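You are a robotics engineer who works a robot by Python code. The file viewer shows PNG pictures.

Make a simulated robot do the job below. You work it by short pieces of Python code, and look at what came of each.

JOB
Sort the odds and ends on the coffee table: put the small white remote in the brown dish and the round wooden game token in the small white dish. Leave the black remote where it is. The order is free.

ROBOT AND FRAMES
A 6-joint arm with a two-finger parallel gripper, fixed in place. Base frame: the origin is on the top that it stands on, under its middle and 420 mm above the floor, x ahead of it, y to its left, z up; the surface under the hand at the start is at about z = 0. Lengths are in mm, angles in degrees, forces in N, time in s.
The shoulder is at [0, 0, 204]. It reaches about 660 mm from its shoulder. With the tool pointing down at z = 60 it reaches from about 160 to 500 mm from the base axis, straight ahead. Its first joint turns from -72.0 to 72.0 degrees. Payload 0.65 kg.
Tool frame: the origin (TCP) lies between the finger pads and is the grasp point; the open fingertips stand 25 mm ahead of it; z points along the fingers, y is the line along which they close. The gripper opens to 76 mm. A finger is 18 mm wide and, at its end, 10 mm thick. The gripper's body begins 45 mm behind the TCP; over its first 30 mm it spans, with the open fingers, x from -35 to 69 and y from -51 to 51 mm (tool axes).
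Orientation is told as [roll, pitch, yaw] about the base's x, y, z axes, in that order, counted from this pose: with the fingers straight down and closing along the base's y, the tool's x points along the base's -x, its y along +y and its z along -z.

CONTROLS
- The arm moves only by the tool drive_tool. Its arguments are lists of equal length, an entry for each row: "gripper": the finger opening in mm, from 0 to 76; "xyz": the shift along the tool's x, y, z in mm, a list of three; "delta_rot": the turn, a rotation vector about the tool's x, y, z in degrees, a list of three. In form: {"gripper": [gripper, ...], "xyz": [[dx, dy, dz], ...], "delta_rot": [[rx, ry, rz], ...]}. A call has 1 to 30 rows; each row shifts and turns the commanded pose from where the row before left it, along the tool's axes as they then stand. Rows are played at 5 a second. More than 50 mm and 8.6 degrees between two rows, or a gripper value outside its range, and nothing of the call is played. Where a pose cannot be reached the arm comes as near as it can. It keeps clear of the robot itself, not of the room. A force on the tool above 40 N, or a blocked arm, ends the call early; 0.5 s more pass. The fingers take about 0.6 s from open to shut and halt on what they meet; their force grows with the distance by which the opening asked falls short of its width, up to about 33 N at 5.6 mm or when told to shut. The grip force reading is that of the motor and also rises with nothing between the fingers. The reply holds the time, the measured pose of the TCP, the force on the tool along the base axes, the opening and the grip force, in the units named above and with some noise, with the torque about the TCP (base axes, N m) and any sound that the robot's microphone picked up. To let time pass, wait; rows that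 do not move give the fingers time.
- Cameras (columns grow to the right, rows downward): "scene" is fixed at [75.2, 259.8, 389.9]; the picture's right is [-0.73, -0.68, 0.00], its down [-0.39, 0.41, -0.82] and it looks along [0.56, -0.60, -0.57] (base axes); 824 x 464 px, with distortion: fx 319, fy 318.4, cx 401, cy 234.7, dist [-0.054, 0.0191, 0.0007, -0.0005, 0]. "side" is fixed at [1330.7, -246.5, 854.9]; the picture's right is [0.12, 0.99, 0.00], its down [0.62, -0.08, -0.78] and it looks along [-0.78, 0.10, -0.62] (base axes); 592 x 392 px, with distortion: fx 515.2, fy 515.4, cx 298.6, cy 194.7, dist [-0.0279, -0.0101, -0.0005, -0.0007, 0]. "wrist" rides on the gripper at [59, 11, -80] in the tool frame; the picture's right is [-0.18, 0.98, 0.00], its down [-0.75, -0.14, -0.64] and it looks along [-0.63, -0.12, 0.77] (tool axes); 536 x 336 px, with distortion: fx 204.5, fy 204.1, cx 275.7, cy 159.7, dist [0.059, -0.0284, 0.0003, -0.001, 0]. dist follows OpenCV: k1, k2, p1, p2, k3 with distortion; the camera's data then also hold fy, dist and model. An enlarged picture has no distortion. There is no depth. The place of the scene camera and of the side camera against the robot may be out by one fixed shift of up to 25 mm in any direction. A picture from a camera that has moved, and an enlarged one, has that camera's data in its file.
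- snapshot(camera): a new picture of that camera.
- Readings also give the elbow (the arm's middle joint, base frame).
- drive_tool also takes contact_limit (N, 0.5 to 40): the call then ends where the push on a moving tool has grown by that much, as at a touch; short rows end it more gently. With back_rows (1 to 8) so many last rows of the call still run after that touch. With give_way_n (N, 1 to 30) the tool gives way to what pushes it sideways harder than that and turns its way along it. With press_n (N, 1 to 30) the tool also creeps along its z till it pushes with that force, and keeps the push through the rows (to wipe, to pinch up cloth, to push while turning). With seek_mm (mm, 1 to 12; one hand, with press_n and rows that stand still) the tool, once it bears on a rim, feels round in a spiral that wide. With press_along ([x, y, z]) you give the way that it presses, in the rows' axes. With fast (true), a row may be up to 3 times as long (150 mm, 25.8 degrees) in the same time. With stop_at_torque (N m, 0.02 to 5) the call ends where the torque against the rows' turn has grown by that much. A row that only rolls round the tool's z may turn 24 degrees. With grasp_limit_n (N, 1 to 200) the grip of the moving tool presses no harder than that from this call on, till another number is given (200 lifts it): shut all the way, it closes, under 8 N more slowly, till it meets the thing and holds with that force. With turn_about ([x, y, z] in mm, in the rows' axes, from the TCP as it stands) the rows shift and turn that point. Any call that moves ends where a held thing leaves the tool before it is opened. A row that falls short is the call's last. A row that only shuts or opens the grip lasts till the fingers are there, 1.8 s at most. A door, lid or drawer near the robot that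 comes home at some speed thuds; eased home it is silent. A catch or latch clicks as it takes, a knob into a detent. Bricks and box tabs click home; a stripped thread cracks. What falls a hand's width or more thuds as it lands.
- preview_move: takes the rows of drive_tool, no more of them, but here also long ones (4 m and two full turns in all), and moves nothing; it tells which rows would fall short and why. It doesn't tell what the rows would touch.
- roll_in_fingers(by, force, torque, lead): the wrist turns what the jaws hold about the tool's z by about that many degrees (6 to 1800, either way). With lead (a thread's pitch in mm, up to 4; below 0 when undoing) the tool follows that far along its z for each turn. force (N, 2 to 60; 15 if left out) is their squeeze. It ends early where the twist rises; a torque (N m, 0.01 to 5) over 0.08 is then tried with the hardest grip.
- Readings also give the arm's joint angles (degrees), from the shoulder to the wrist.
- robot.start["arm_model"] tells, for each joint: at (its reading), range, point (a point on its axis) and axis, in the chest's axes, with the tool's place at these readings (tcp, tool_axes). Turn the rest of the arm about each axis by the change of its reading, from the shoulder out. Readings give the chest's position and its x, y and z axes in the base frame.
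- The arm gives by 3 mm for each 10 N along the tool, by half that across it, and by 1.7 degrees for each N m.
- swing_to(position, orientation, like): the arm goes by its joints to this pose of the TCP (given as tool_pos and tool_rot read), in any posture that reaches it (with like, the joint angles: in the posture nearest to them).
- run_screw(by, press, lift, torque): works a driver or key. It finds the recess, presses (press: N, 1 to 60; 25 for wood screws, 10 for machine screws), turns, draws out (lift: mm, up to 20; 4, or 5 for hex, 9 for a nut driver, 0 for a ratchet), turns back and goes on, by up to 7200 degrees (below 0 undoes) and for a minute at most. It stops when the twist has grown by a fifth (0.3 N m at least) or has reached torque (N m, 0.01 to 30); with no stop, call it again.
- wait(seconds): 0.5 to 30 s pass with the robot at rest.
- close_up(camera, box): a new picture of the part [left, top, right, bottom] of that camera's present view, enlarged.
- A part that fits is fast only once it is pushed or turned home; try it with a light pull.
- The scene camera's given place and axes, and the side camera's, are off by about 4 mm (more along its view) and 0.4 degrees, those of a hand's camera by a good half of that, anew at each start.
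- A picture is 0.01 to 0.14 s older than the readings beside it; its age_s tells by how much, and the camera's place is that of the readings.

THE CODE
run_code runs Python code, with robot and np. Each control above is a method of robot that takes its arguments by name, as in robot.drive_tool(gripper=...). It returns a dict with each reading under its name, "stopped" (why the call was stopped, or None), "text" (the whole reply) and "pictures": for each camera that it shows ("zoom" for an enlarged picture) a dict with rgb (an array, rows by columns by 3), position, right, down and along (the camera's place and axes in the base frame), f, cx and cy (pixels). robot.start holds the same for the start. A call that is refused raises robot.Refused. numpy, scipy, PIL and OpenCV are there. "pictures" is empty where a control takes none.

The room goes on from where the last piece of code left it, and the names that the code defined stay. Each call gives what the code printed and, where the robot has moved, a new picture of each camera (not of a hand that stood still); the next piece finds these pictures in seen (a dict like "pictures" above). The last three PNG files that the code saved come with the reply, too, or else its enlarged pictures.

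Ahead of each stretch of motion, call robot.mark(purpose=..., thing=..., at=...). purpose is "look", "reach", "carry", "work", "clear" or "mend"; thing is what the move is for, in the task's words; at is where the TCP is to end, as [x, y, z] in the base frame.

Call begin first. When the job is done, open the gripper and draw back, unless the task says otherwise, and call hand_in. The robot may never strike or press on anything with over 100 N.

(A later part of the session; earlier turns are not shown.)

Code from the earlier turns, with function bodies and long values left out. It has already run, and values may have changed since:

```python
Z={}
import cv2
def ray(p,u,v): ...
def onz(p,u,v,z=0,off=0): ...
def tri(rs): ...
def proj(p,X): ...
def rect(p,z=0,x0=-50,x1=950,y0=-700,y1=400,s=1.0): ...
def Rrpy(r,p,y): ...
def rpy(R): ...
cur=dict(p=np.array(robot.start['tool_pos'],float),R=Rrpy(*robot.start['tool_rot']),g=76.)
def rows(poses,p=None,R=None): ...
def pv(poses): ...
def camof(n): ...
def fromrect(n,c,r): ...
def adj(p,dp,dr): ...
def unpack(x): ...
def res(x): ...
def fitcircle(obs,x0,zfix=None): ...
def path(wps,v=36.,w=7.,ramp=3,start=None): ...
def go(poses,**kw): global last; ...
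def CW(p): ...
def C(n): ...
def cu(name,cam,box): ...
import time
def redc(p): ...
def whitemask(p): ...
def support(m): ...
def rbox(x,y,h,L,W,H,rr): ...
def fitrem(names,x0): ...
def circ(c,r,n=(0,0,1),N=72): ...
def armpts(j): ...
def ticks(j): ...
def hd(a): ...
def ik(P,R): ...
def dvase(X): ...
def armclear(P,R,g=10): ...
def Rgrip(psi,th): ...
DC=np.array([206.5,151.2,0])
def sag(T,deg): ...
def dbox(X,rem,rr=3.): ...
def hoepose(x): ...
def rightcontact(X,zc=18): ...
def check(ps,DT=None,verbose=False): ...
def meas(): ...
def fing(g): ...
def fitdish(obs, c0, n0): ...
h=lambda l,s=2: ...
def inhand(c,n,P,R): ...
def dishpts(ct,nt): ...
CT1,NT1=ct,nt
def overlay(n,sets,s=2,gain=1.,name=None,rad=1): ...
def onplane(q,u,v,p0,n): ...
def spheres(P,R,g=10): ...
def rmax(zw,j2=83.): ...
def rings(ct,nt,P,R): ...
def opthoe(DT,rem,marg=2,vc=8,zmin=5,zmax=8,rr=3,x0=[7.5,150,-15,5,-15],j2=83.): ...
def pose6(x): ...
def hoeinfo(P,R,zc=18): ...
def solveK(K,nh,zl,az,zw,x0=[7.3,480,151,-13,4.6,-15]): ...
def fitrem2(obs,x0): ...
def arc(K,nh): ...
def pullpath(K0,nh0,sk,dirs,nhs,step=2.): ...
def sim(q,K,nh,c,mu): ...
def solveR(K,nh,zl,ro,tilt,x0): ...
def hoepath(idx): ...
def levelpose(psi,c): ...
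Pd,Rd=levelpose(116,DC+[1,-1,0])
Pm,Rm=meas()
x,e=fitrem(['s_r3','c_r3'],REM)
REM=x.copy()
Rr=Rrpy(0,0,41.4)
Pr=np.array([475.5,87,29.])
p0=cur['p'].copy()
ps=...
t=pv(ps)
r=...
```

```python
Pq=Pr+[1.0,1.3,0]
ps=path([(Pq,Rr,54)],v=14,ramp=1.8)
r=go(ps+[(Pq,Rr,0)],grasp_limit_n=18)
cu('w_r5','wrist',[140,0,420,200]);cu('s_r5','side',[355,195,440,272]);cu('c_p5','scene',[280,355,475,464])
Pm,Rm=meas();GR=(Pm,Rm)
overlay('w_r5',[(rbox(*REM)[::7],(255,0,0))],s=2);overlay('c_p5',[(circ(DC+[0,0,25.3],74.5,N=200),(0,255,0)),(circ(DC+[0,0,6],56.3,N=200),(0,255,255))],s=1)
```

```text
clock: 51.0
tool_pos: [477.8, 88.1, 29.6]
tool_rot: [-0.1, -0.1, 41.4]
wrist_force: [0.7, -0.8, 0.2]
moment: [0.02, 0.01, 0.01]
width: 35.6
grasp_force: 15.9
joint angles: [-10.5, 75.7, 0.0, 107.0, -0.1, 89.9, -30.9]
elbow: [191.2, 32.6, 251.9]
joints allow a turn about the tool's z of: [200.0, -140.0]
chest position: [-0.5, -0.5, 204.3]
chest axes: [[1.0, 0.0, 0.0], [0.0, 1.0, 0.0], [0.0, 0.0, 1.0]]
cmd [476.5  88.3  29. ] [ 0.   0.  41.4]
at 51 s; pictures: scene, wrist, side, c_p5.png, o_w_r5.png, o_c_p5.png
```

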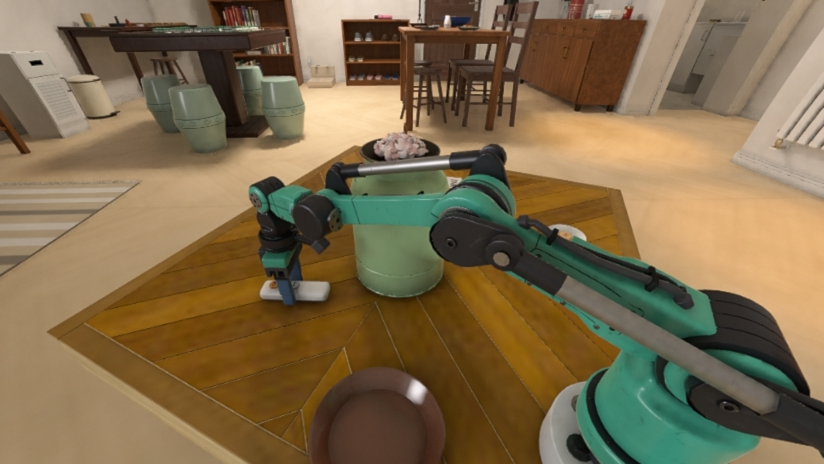

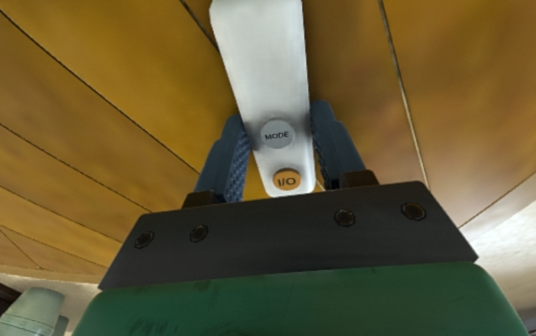

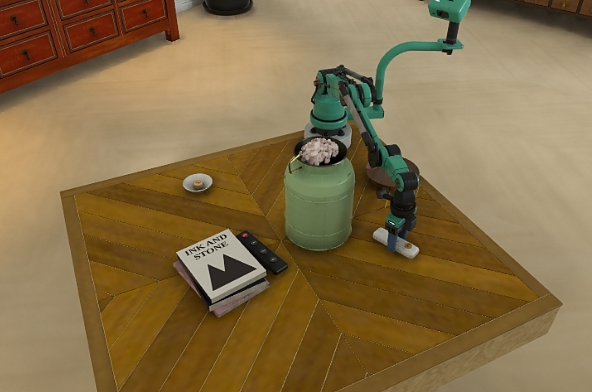

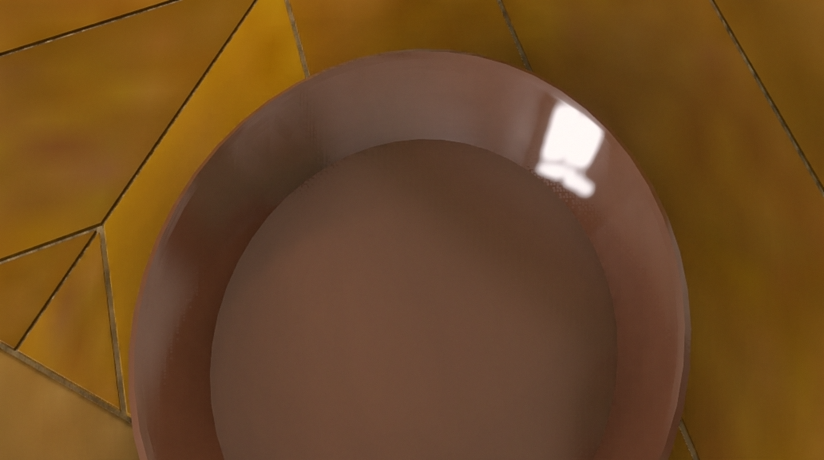

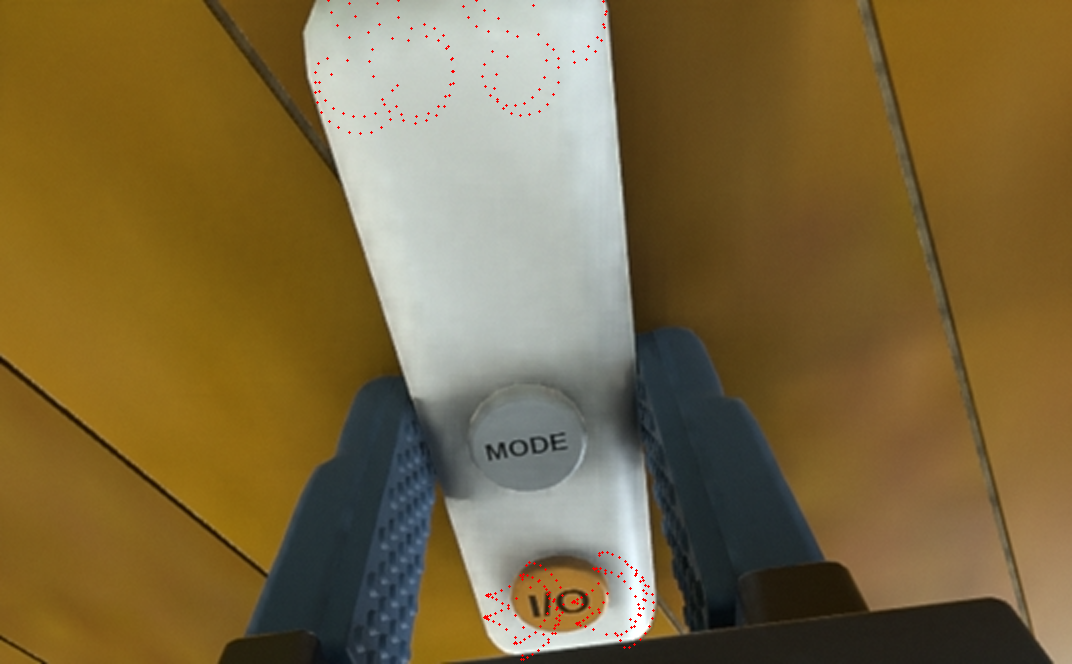

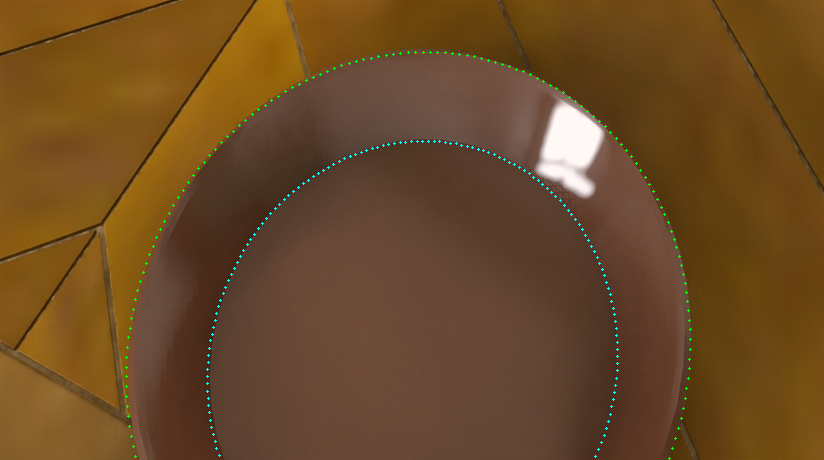

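```python
Pe=np.array([208.8,151.8,36.])
ps=path([([462,92,72],Rr,0),([340,125,102],Rr,0),(Pe+[16,-3,50],Rr,0),(Pe+[0,0,20],Rr,0)],v=34,ramp=3)
check(ps);t=pv(ps+[(Pe,Rr,0)]);print(t)
if t.startswith('every'):
    robot.mark(purpose='carry',thing='small white remote',at=Pe.tolist())
    r=go(ps)
    cu('w_r6','wrist',[100,0,460,220]);cu('s_r6','side',[350,145,440,205]);cu('c_r6','scene',[280,335,475,464])
    Pm,Rm=meas();print(onz(C('w_r5'),264,221,24.2)-GR[0])
```

```text
13 rows: xyz j1 j2 j4 j5 j6 j7 armvase dishvase dishz dishrem
[[208.8  88.5  35.4 -36.   11.4 105.9   0.   90.  -30.9  41.2]
 [475.5 151.8 102.  -10.5  74.  150.1   0.   90.   -5.4 165.2]]
every row is in reach
clock: 54.0
tool_pos: [208.7, 151.7, 56.9]
tool_rot: [-0.1, -0.1, 41.4]
wrist_force: [0.3, 1.1, -1.0]
moment: [0.02, 0.01, 0.04]
width: 35.6
grasp_force: 15.4
joint angles: [-36.0, 17.2, 0.0, 150.3, -0.1, 90.0, -5.4]
elbow: [50.6, 35.1, 391.1]
joints allow a turn about the tool's z of: [170.0, -160.0]
chest position: [-0.5, -0.5, 204.3]
chest axes: [[1.0, 0.0, 0.0], [0.0, 1.0, 0.0], [0.0, 0.0, 1.0]]
cmd [208.8 151.8  56. ] [ 0.   0.  41.4]
[-3.5 -1.3 -5.4]
at 54 s; pictures: scene, wrist, side, w_r6.png, s_r6.png, c_r6.png
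```

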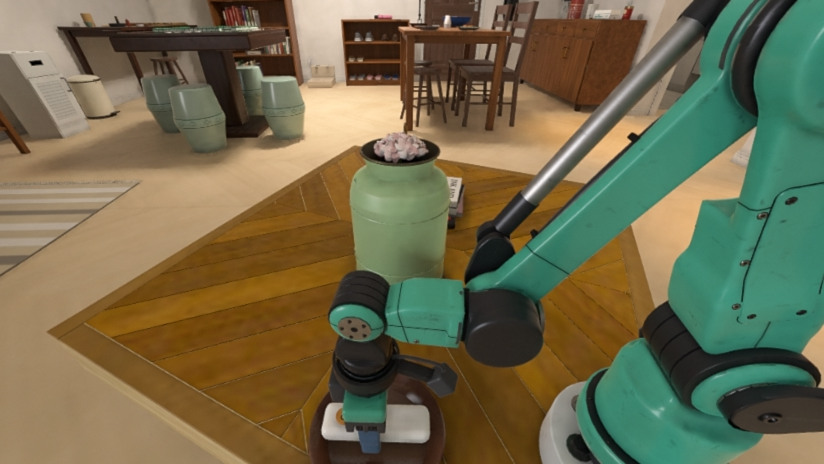

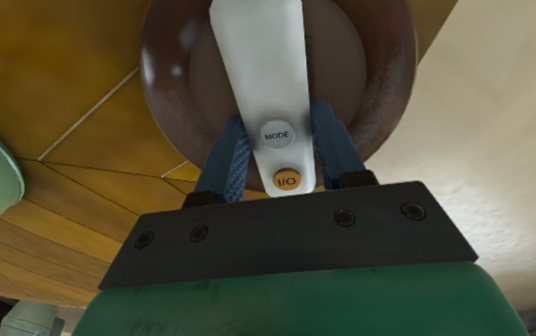

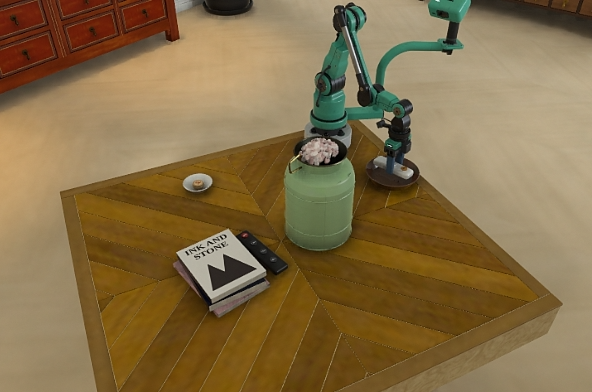

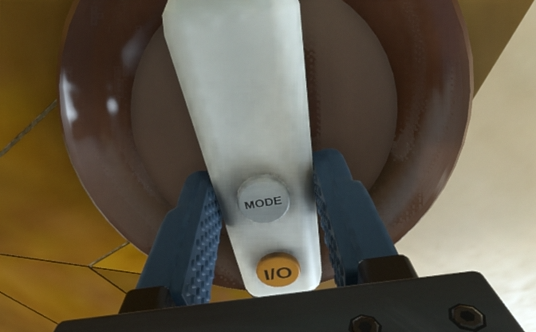

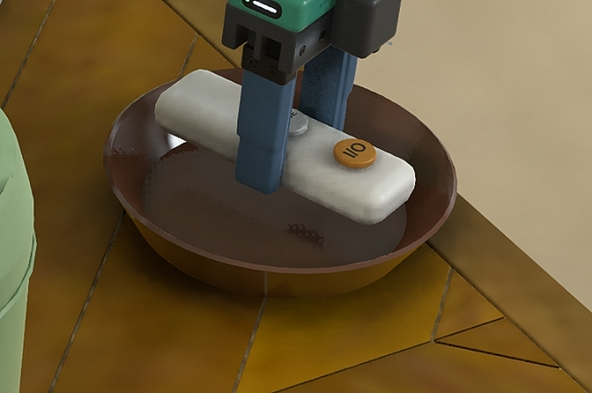

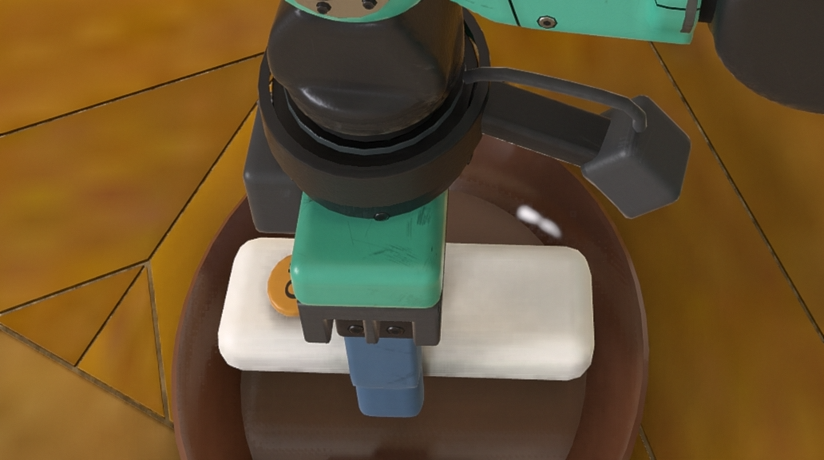

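```python
r=go([(np.array([209.3,151.6,z]),Rr,0) for z in (52,47.5,44.5,42,40,38,36.3,34.7)],contact_limit=3.5)
cu('s_r7','side',[350,145,440,205]);cu('c_r7','scene',[280,335,475,464]);
```

```text
clock: 56.0
tool_pos: [208.0, 152.5, 39.5]
tool_rot: [-0.1, -0.1, 41.4]
wrist_force: [-0.3, -0.4, 0.4]
moment: [-0.03, 0.01, 0.01]
width: 35.6
grasp_force: 15.4
joint angles: [-36.0, 22.6, 0.0, 156.1, -0.1, 89.9, -5.4]
elbow: [61.3, 45.1, 391.2]
joints allow a turn about the tool's z of: [170.0, -160.0]
chest position: [-0.5, -0.5, 204.3]
chest axes: [[1.0, 0.0, 0.0], [0.0, 1.0, 0.0], [0.0, 0.0, 1.0]]
stopped in row 7: the force on the tool changed by as much as was asked; the commanded pose now lies on the row's line, as far along as the tool got
cmd [209.3 151.6  34.7] [ 0.   0.  41.4]
STOPPED stopped in row 7: the force on the tool changed by as much as was asked; the commanded pose now lies on the row's line, as far along as the tool got
at 56 s; pictures: scene, wrist, side, s_r7.png, c_r7.png
```

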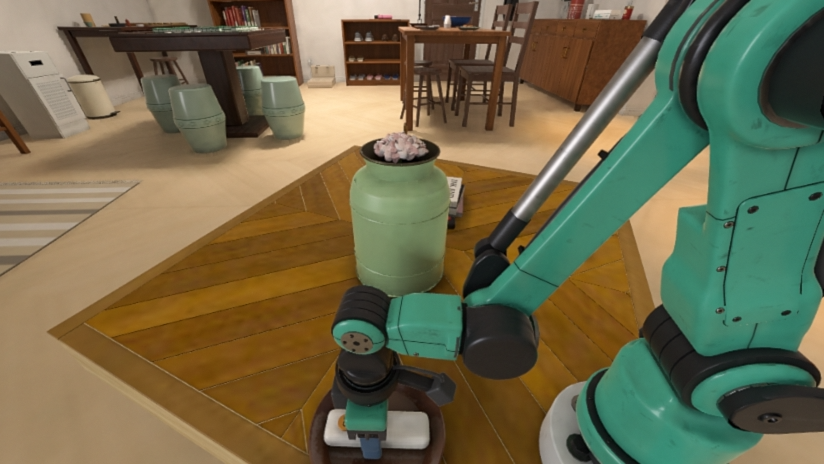

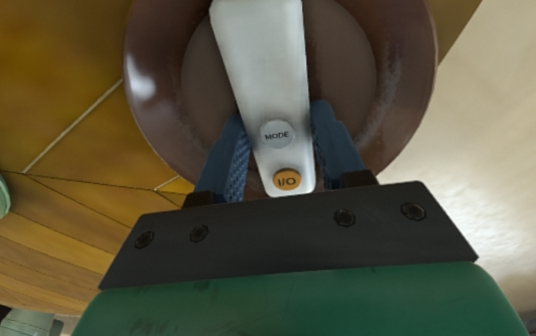

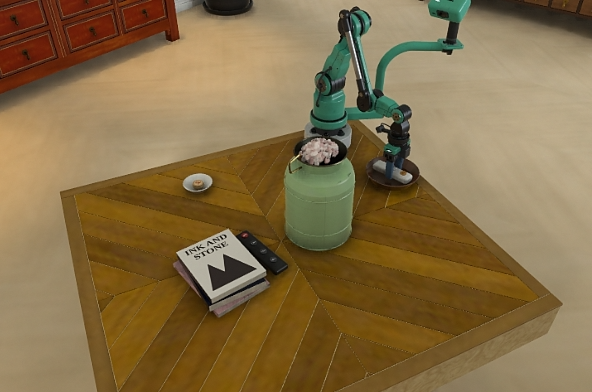

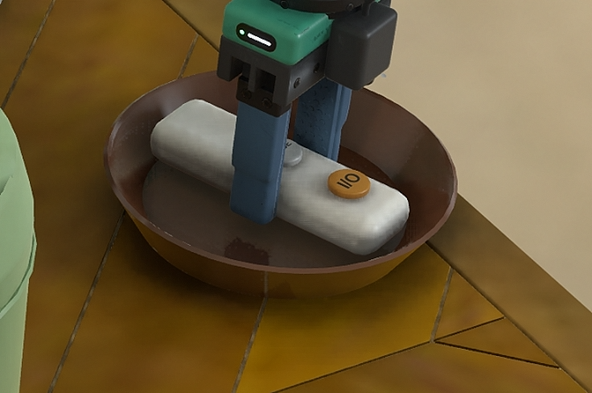

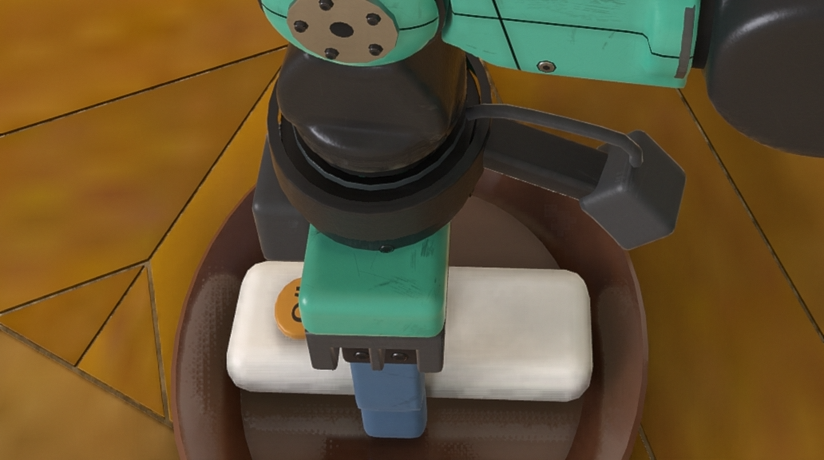

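```python
p0=cur['p'].copy();Rc=cur['R']
robot.mark(purpose='clear',thing='small white remote',at=(p0+[0,0,115]).tolist())
r=go([(p0,Rc,54)]+path([(p0+[0,0,40],Rc,54),(p0+[0,0,115],Rc,76)],v=28,ramp=2.5,start=(p0,Rc,54)))
time.sleep(1)
cu('s_end','side',[160,110,440,340]);cu('c_end','scene',[280,335,475,464]);cu('s_end2','side',[170,165,260,225])
a=cv2.cvtColor(Z['s_all']['rgb'],cv2.COLOR_RGB2GRAY).astype(np.float32);b=cv2.cvtColor(Z['s_end']['rgb'],cv2.COLOR_RGB2GRAY).astype(np.float32)
for nm,(l,t_,r_,b_) in dict(vase=(262,60,395,245),black_remote=(185,200,280,285),books=(75,198,250,358),white_dish=(90,100,152,145)).items():
    print(nm,np.round(cv2.phaseCorrelate(a[t_:t_+(b_-t_)//2*2,l:l+(r_-l)//2*2].copy(),b[t_:t_+(b_-t_)//2*2,l:l+(r_-l)//2*2].copy())[0],2),np.abs(a[t_:b_,l:r_]-b[t_:b_,l:r_]).mean().round(1))
```

```text
clock: 58.1
tool_pos: [208.9, 153.0, 154.7]
tool_rot: [-0.1, -0.1, 41.4]
wrist_force: [-0.6, -0.4, 0.1]
moment: [-0.01, 0.01, -0.01]
width: 73.7
grasp_force: 0.0
joint angles: [-36.2, -7.0, 0.0, 114.0, -0.1, 90.0, -5.2]
elbow: [-17.1, -14.2, 403.5]
joints allow a turn about the tool's z of: [170.0, -160.0]
chest position: [-0.5, -0.5, 204.3]
chest axes: [[1.0, 0.0, 0.0], [0.0, 1.0, 0.0], [0.0, 0.0, 1.0]]
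cmd [208.  152.5 154.5] [-0.1 -0.1 41.4]
vase [0.5 0. ] 1.2
black_remote [-0.  0.] 1.0
books [0. 0.] 1.0
white_dish [0.5 1.2] 20.2
at 58 s; pictures: scene, wrist, side, s_end.png, c_end.png, s_end2.png
```

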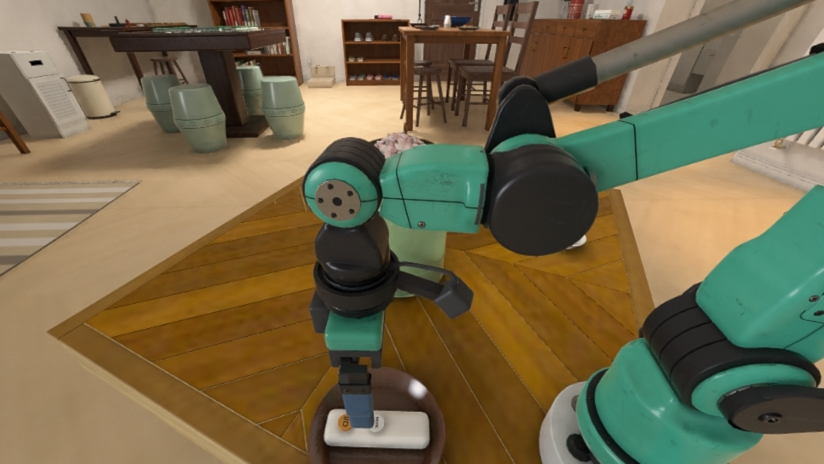

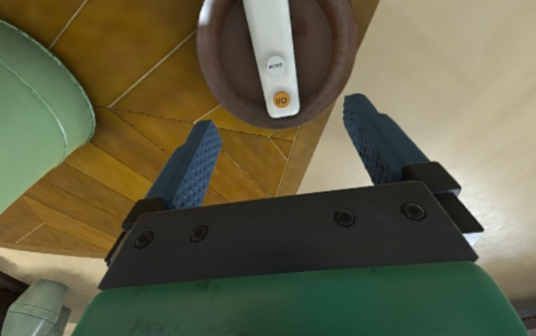

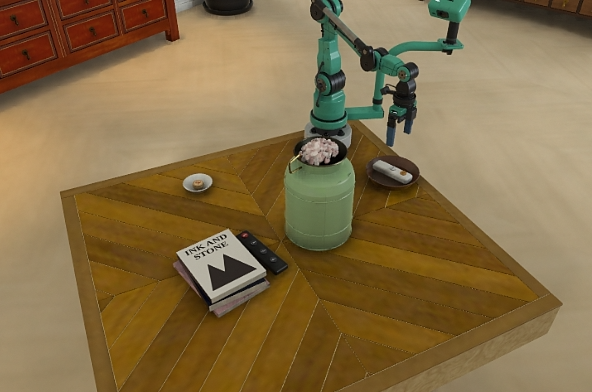

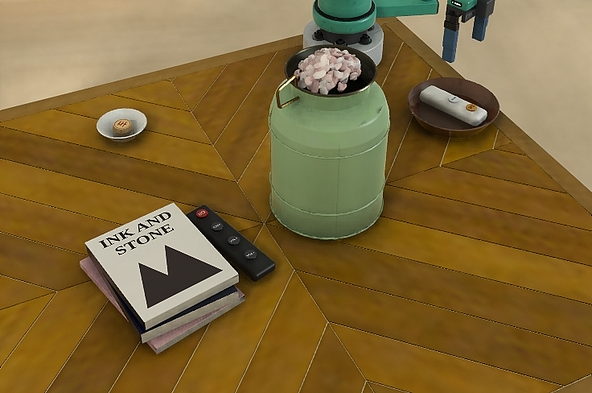

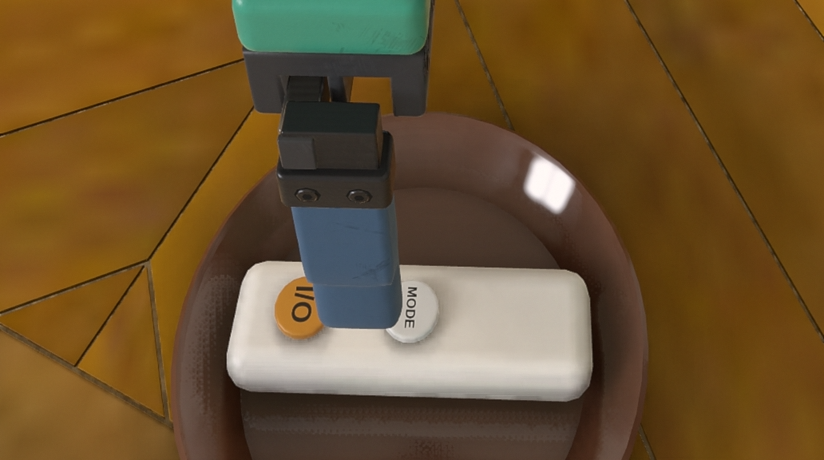

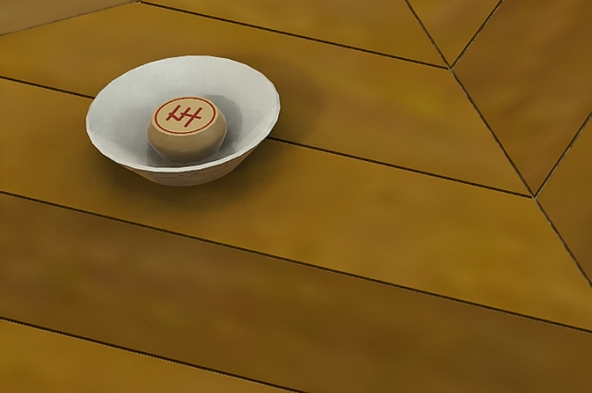

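Request:
hand_in()

```text
Handed in.
```

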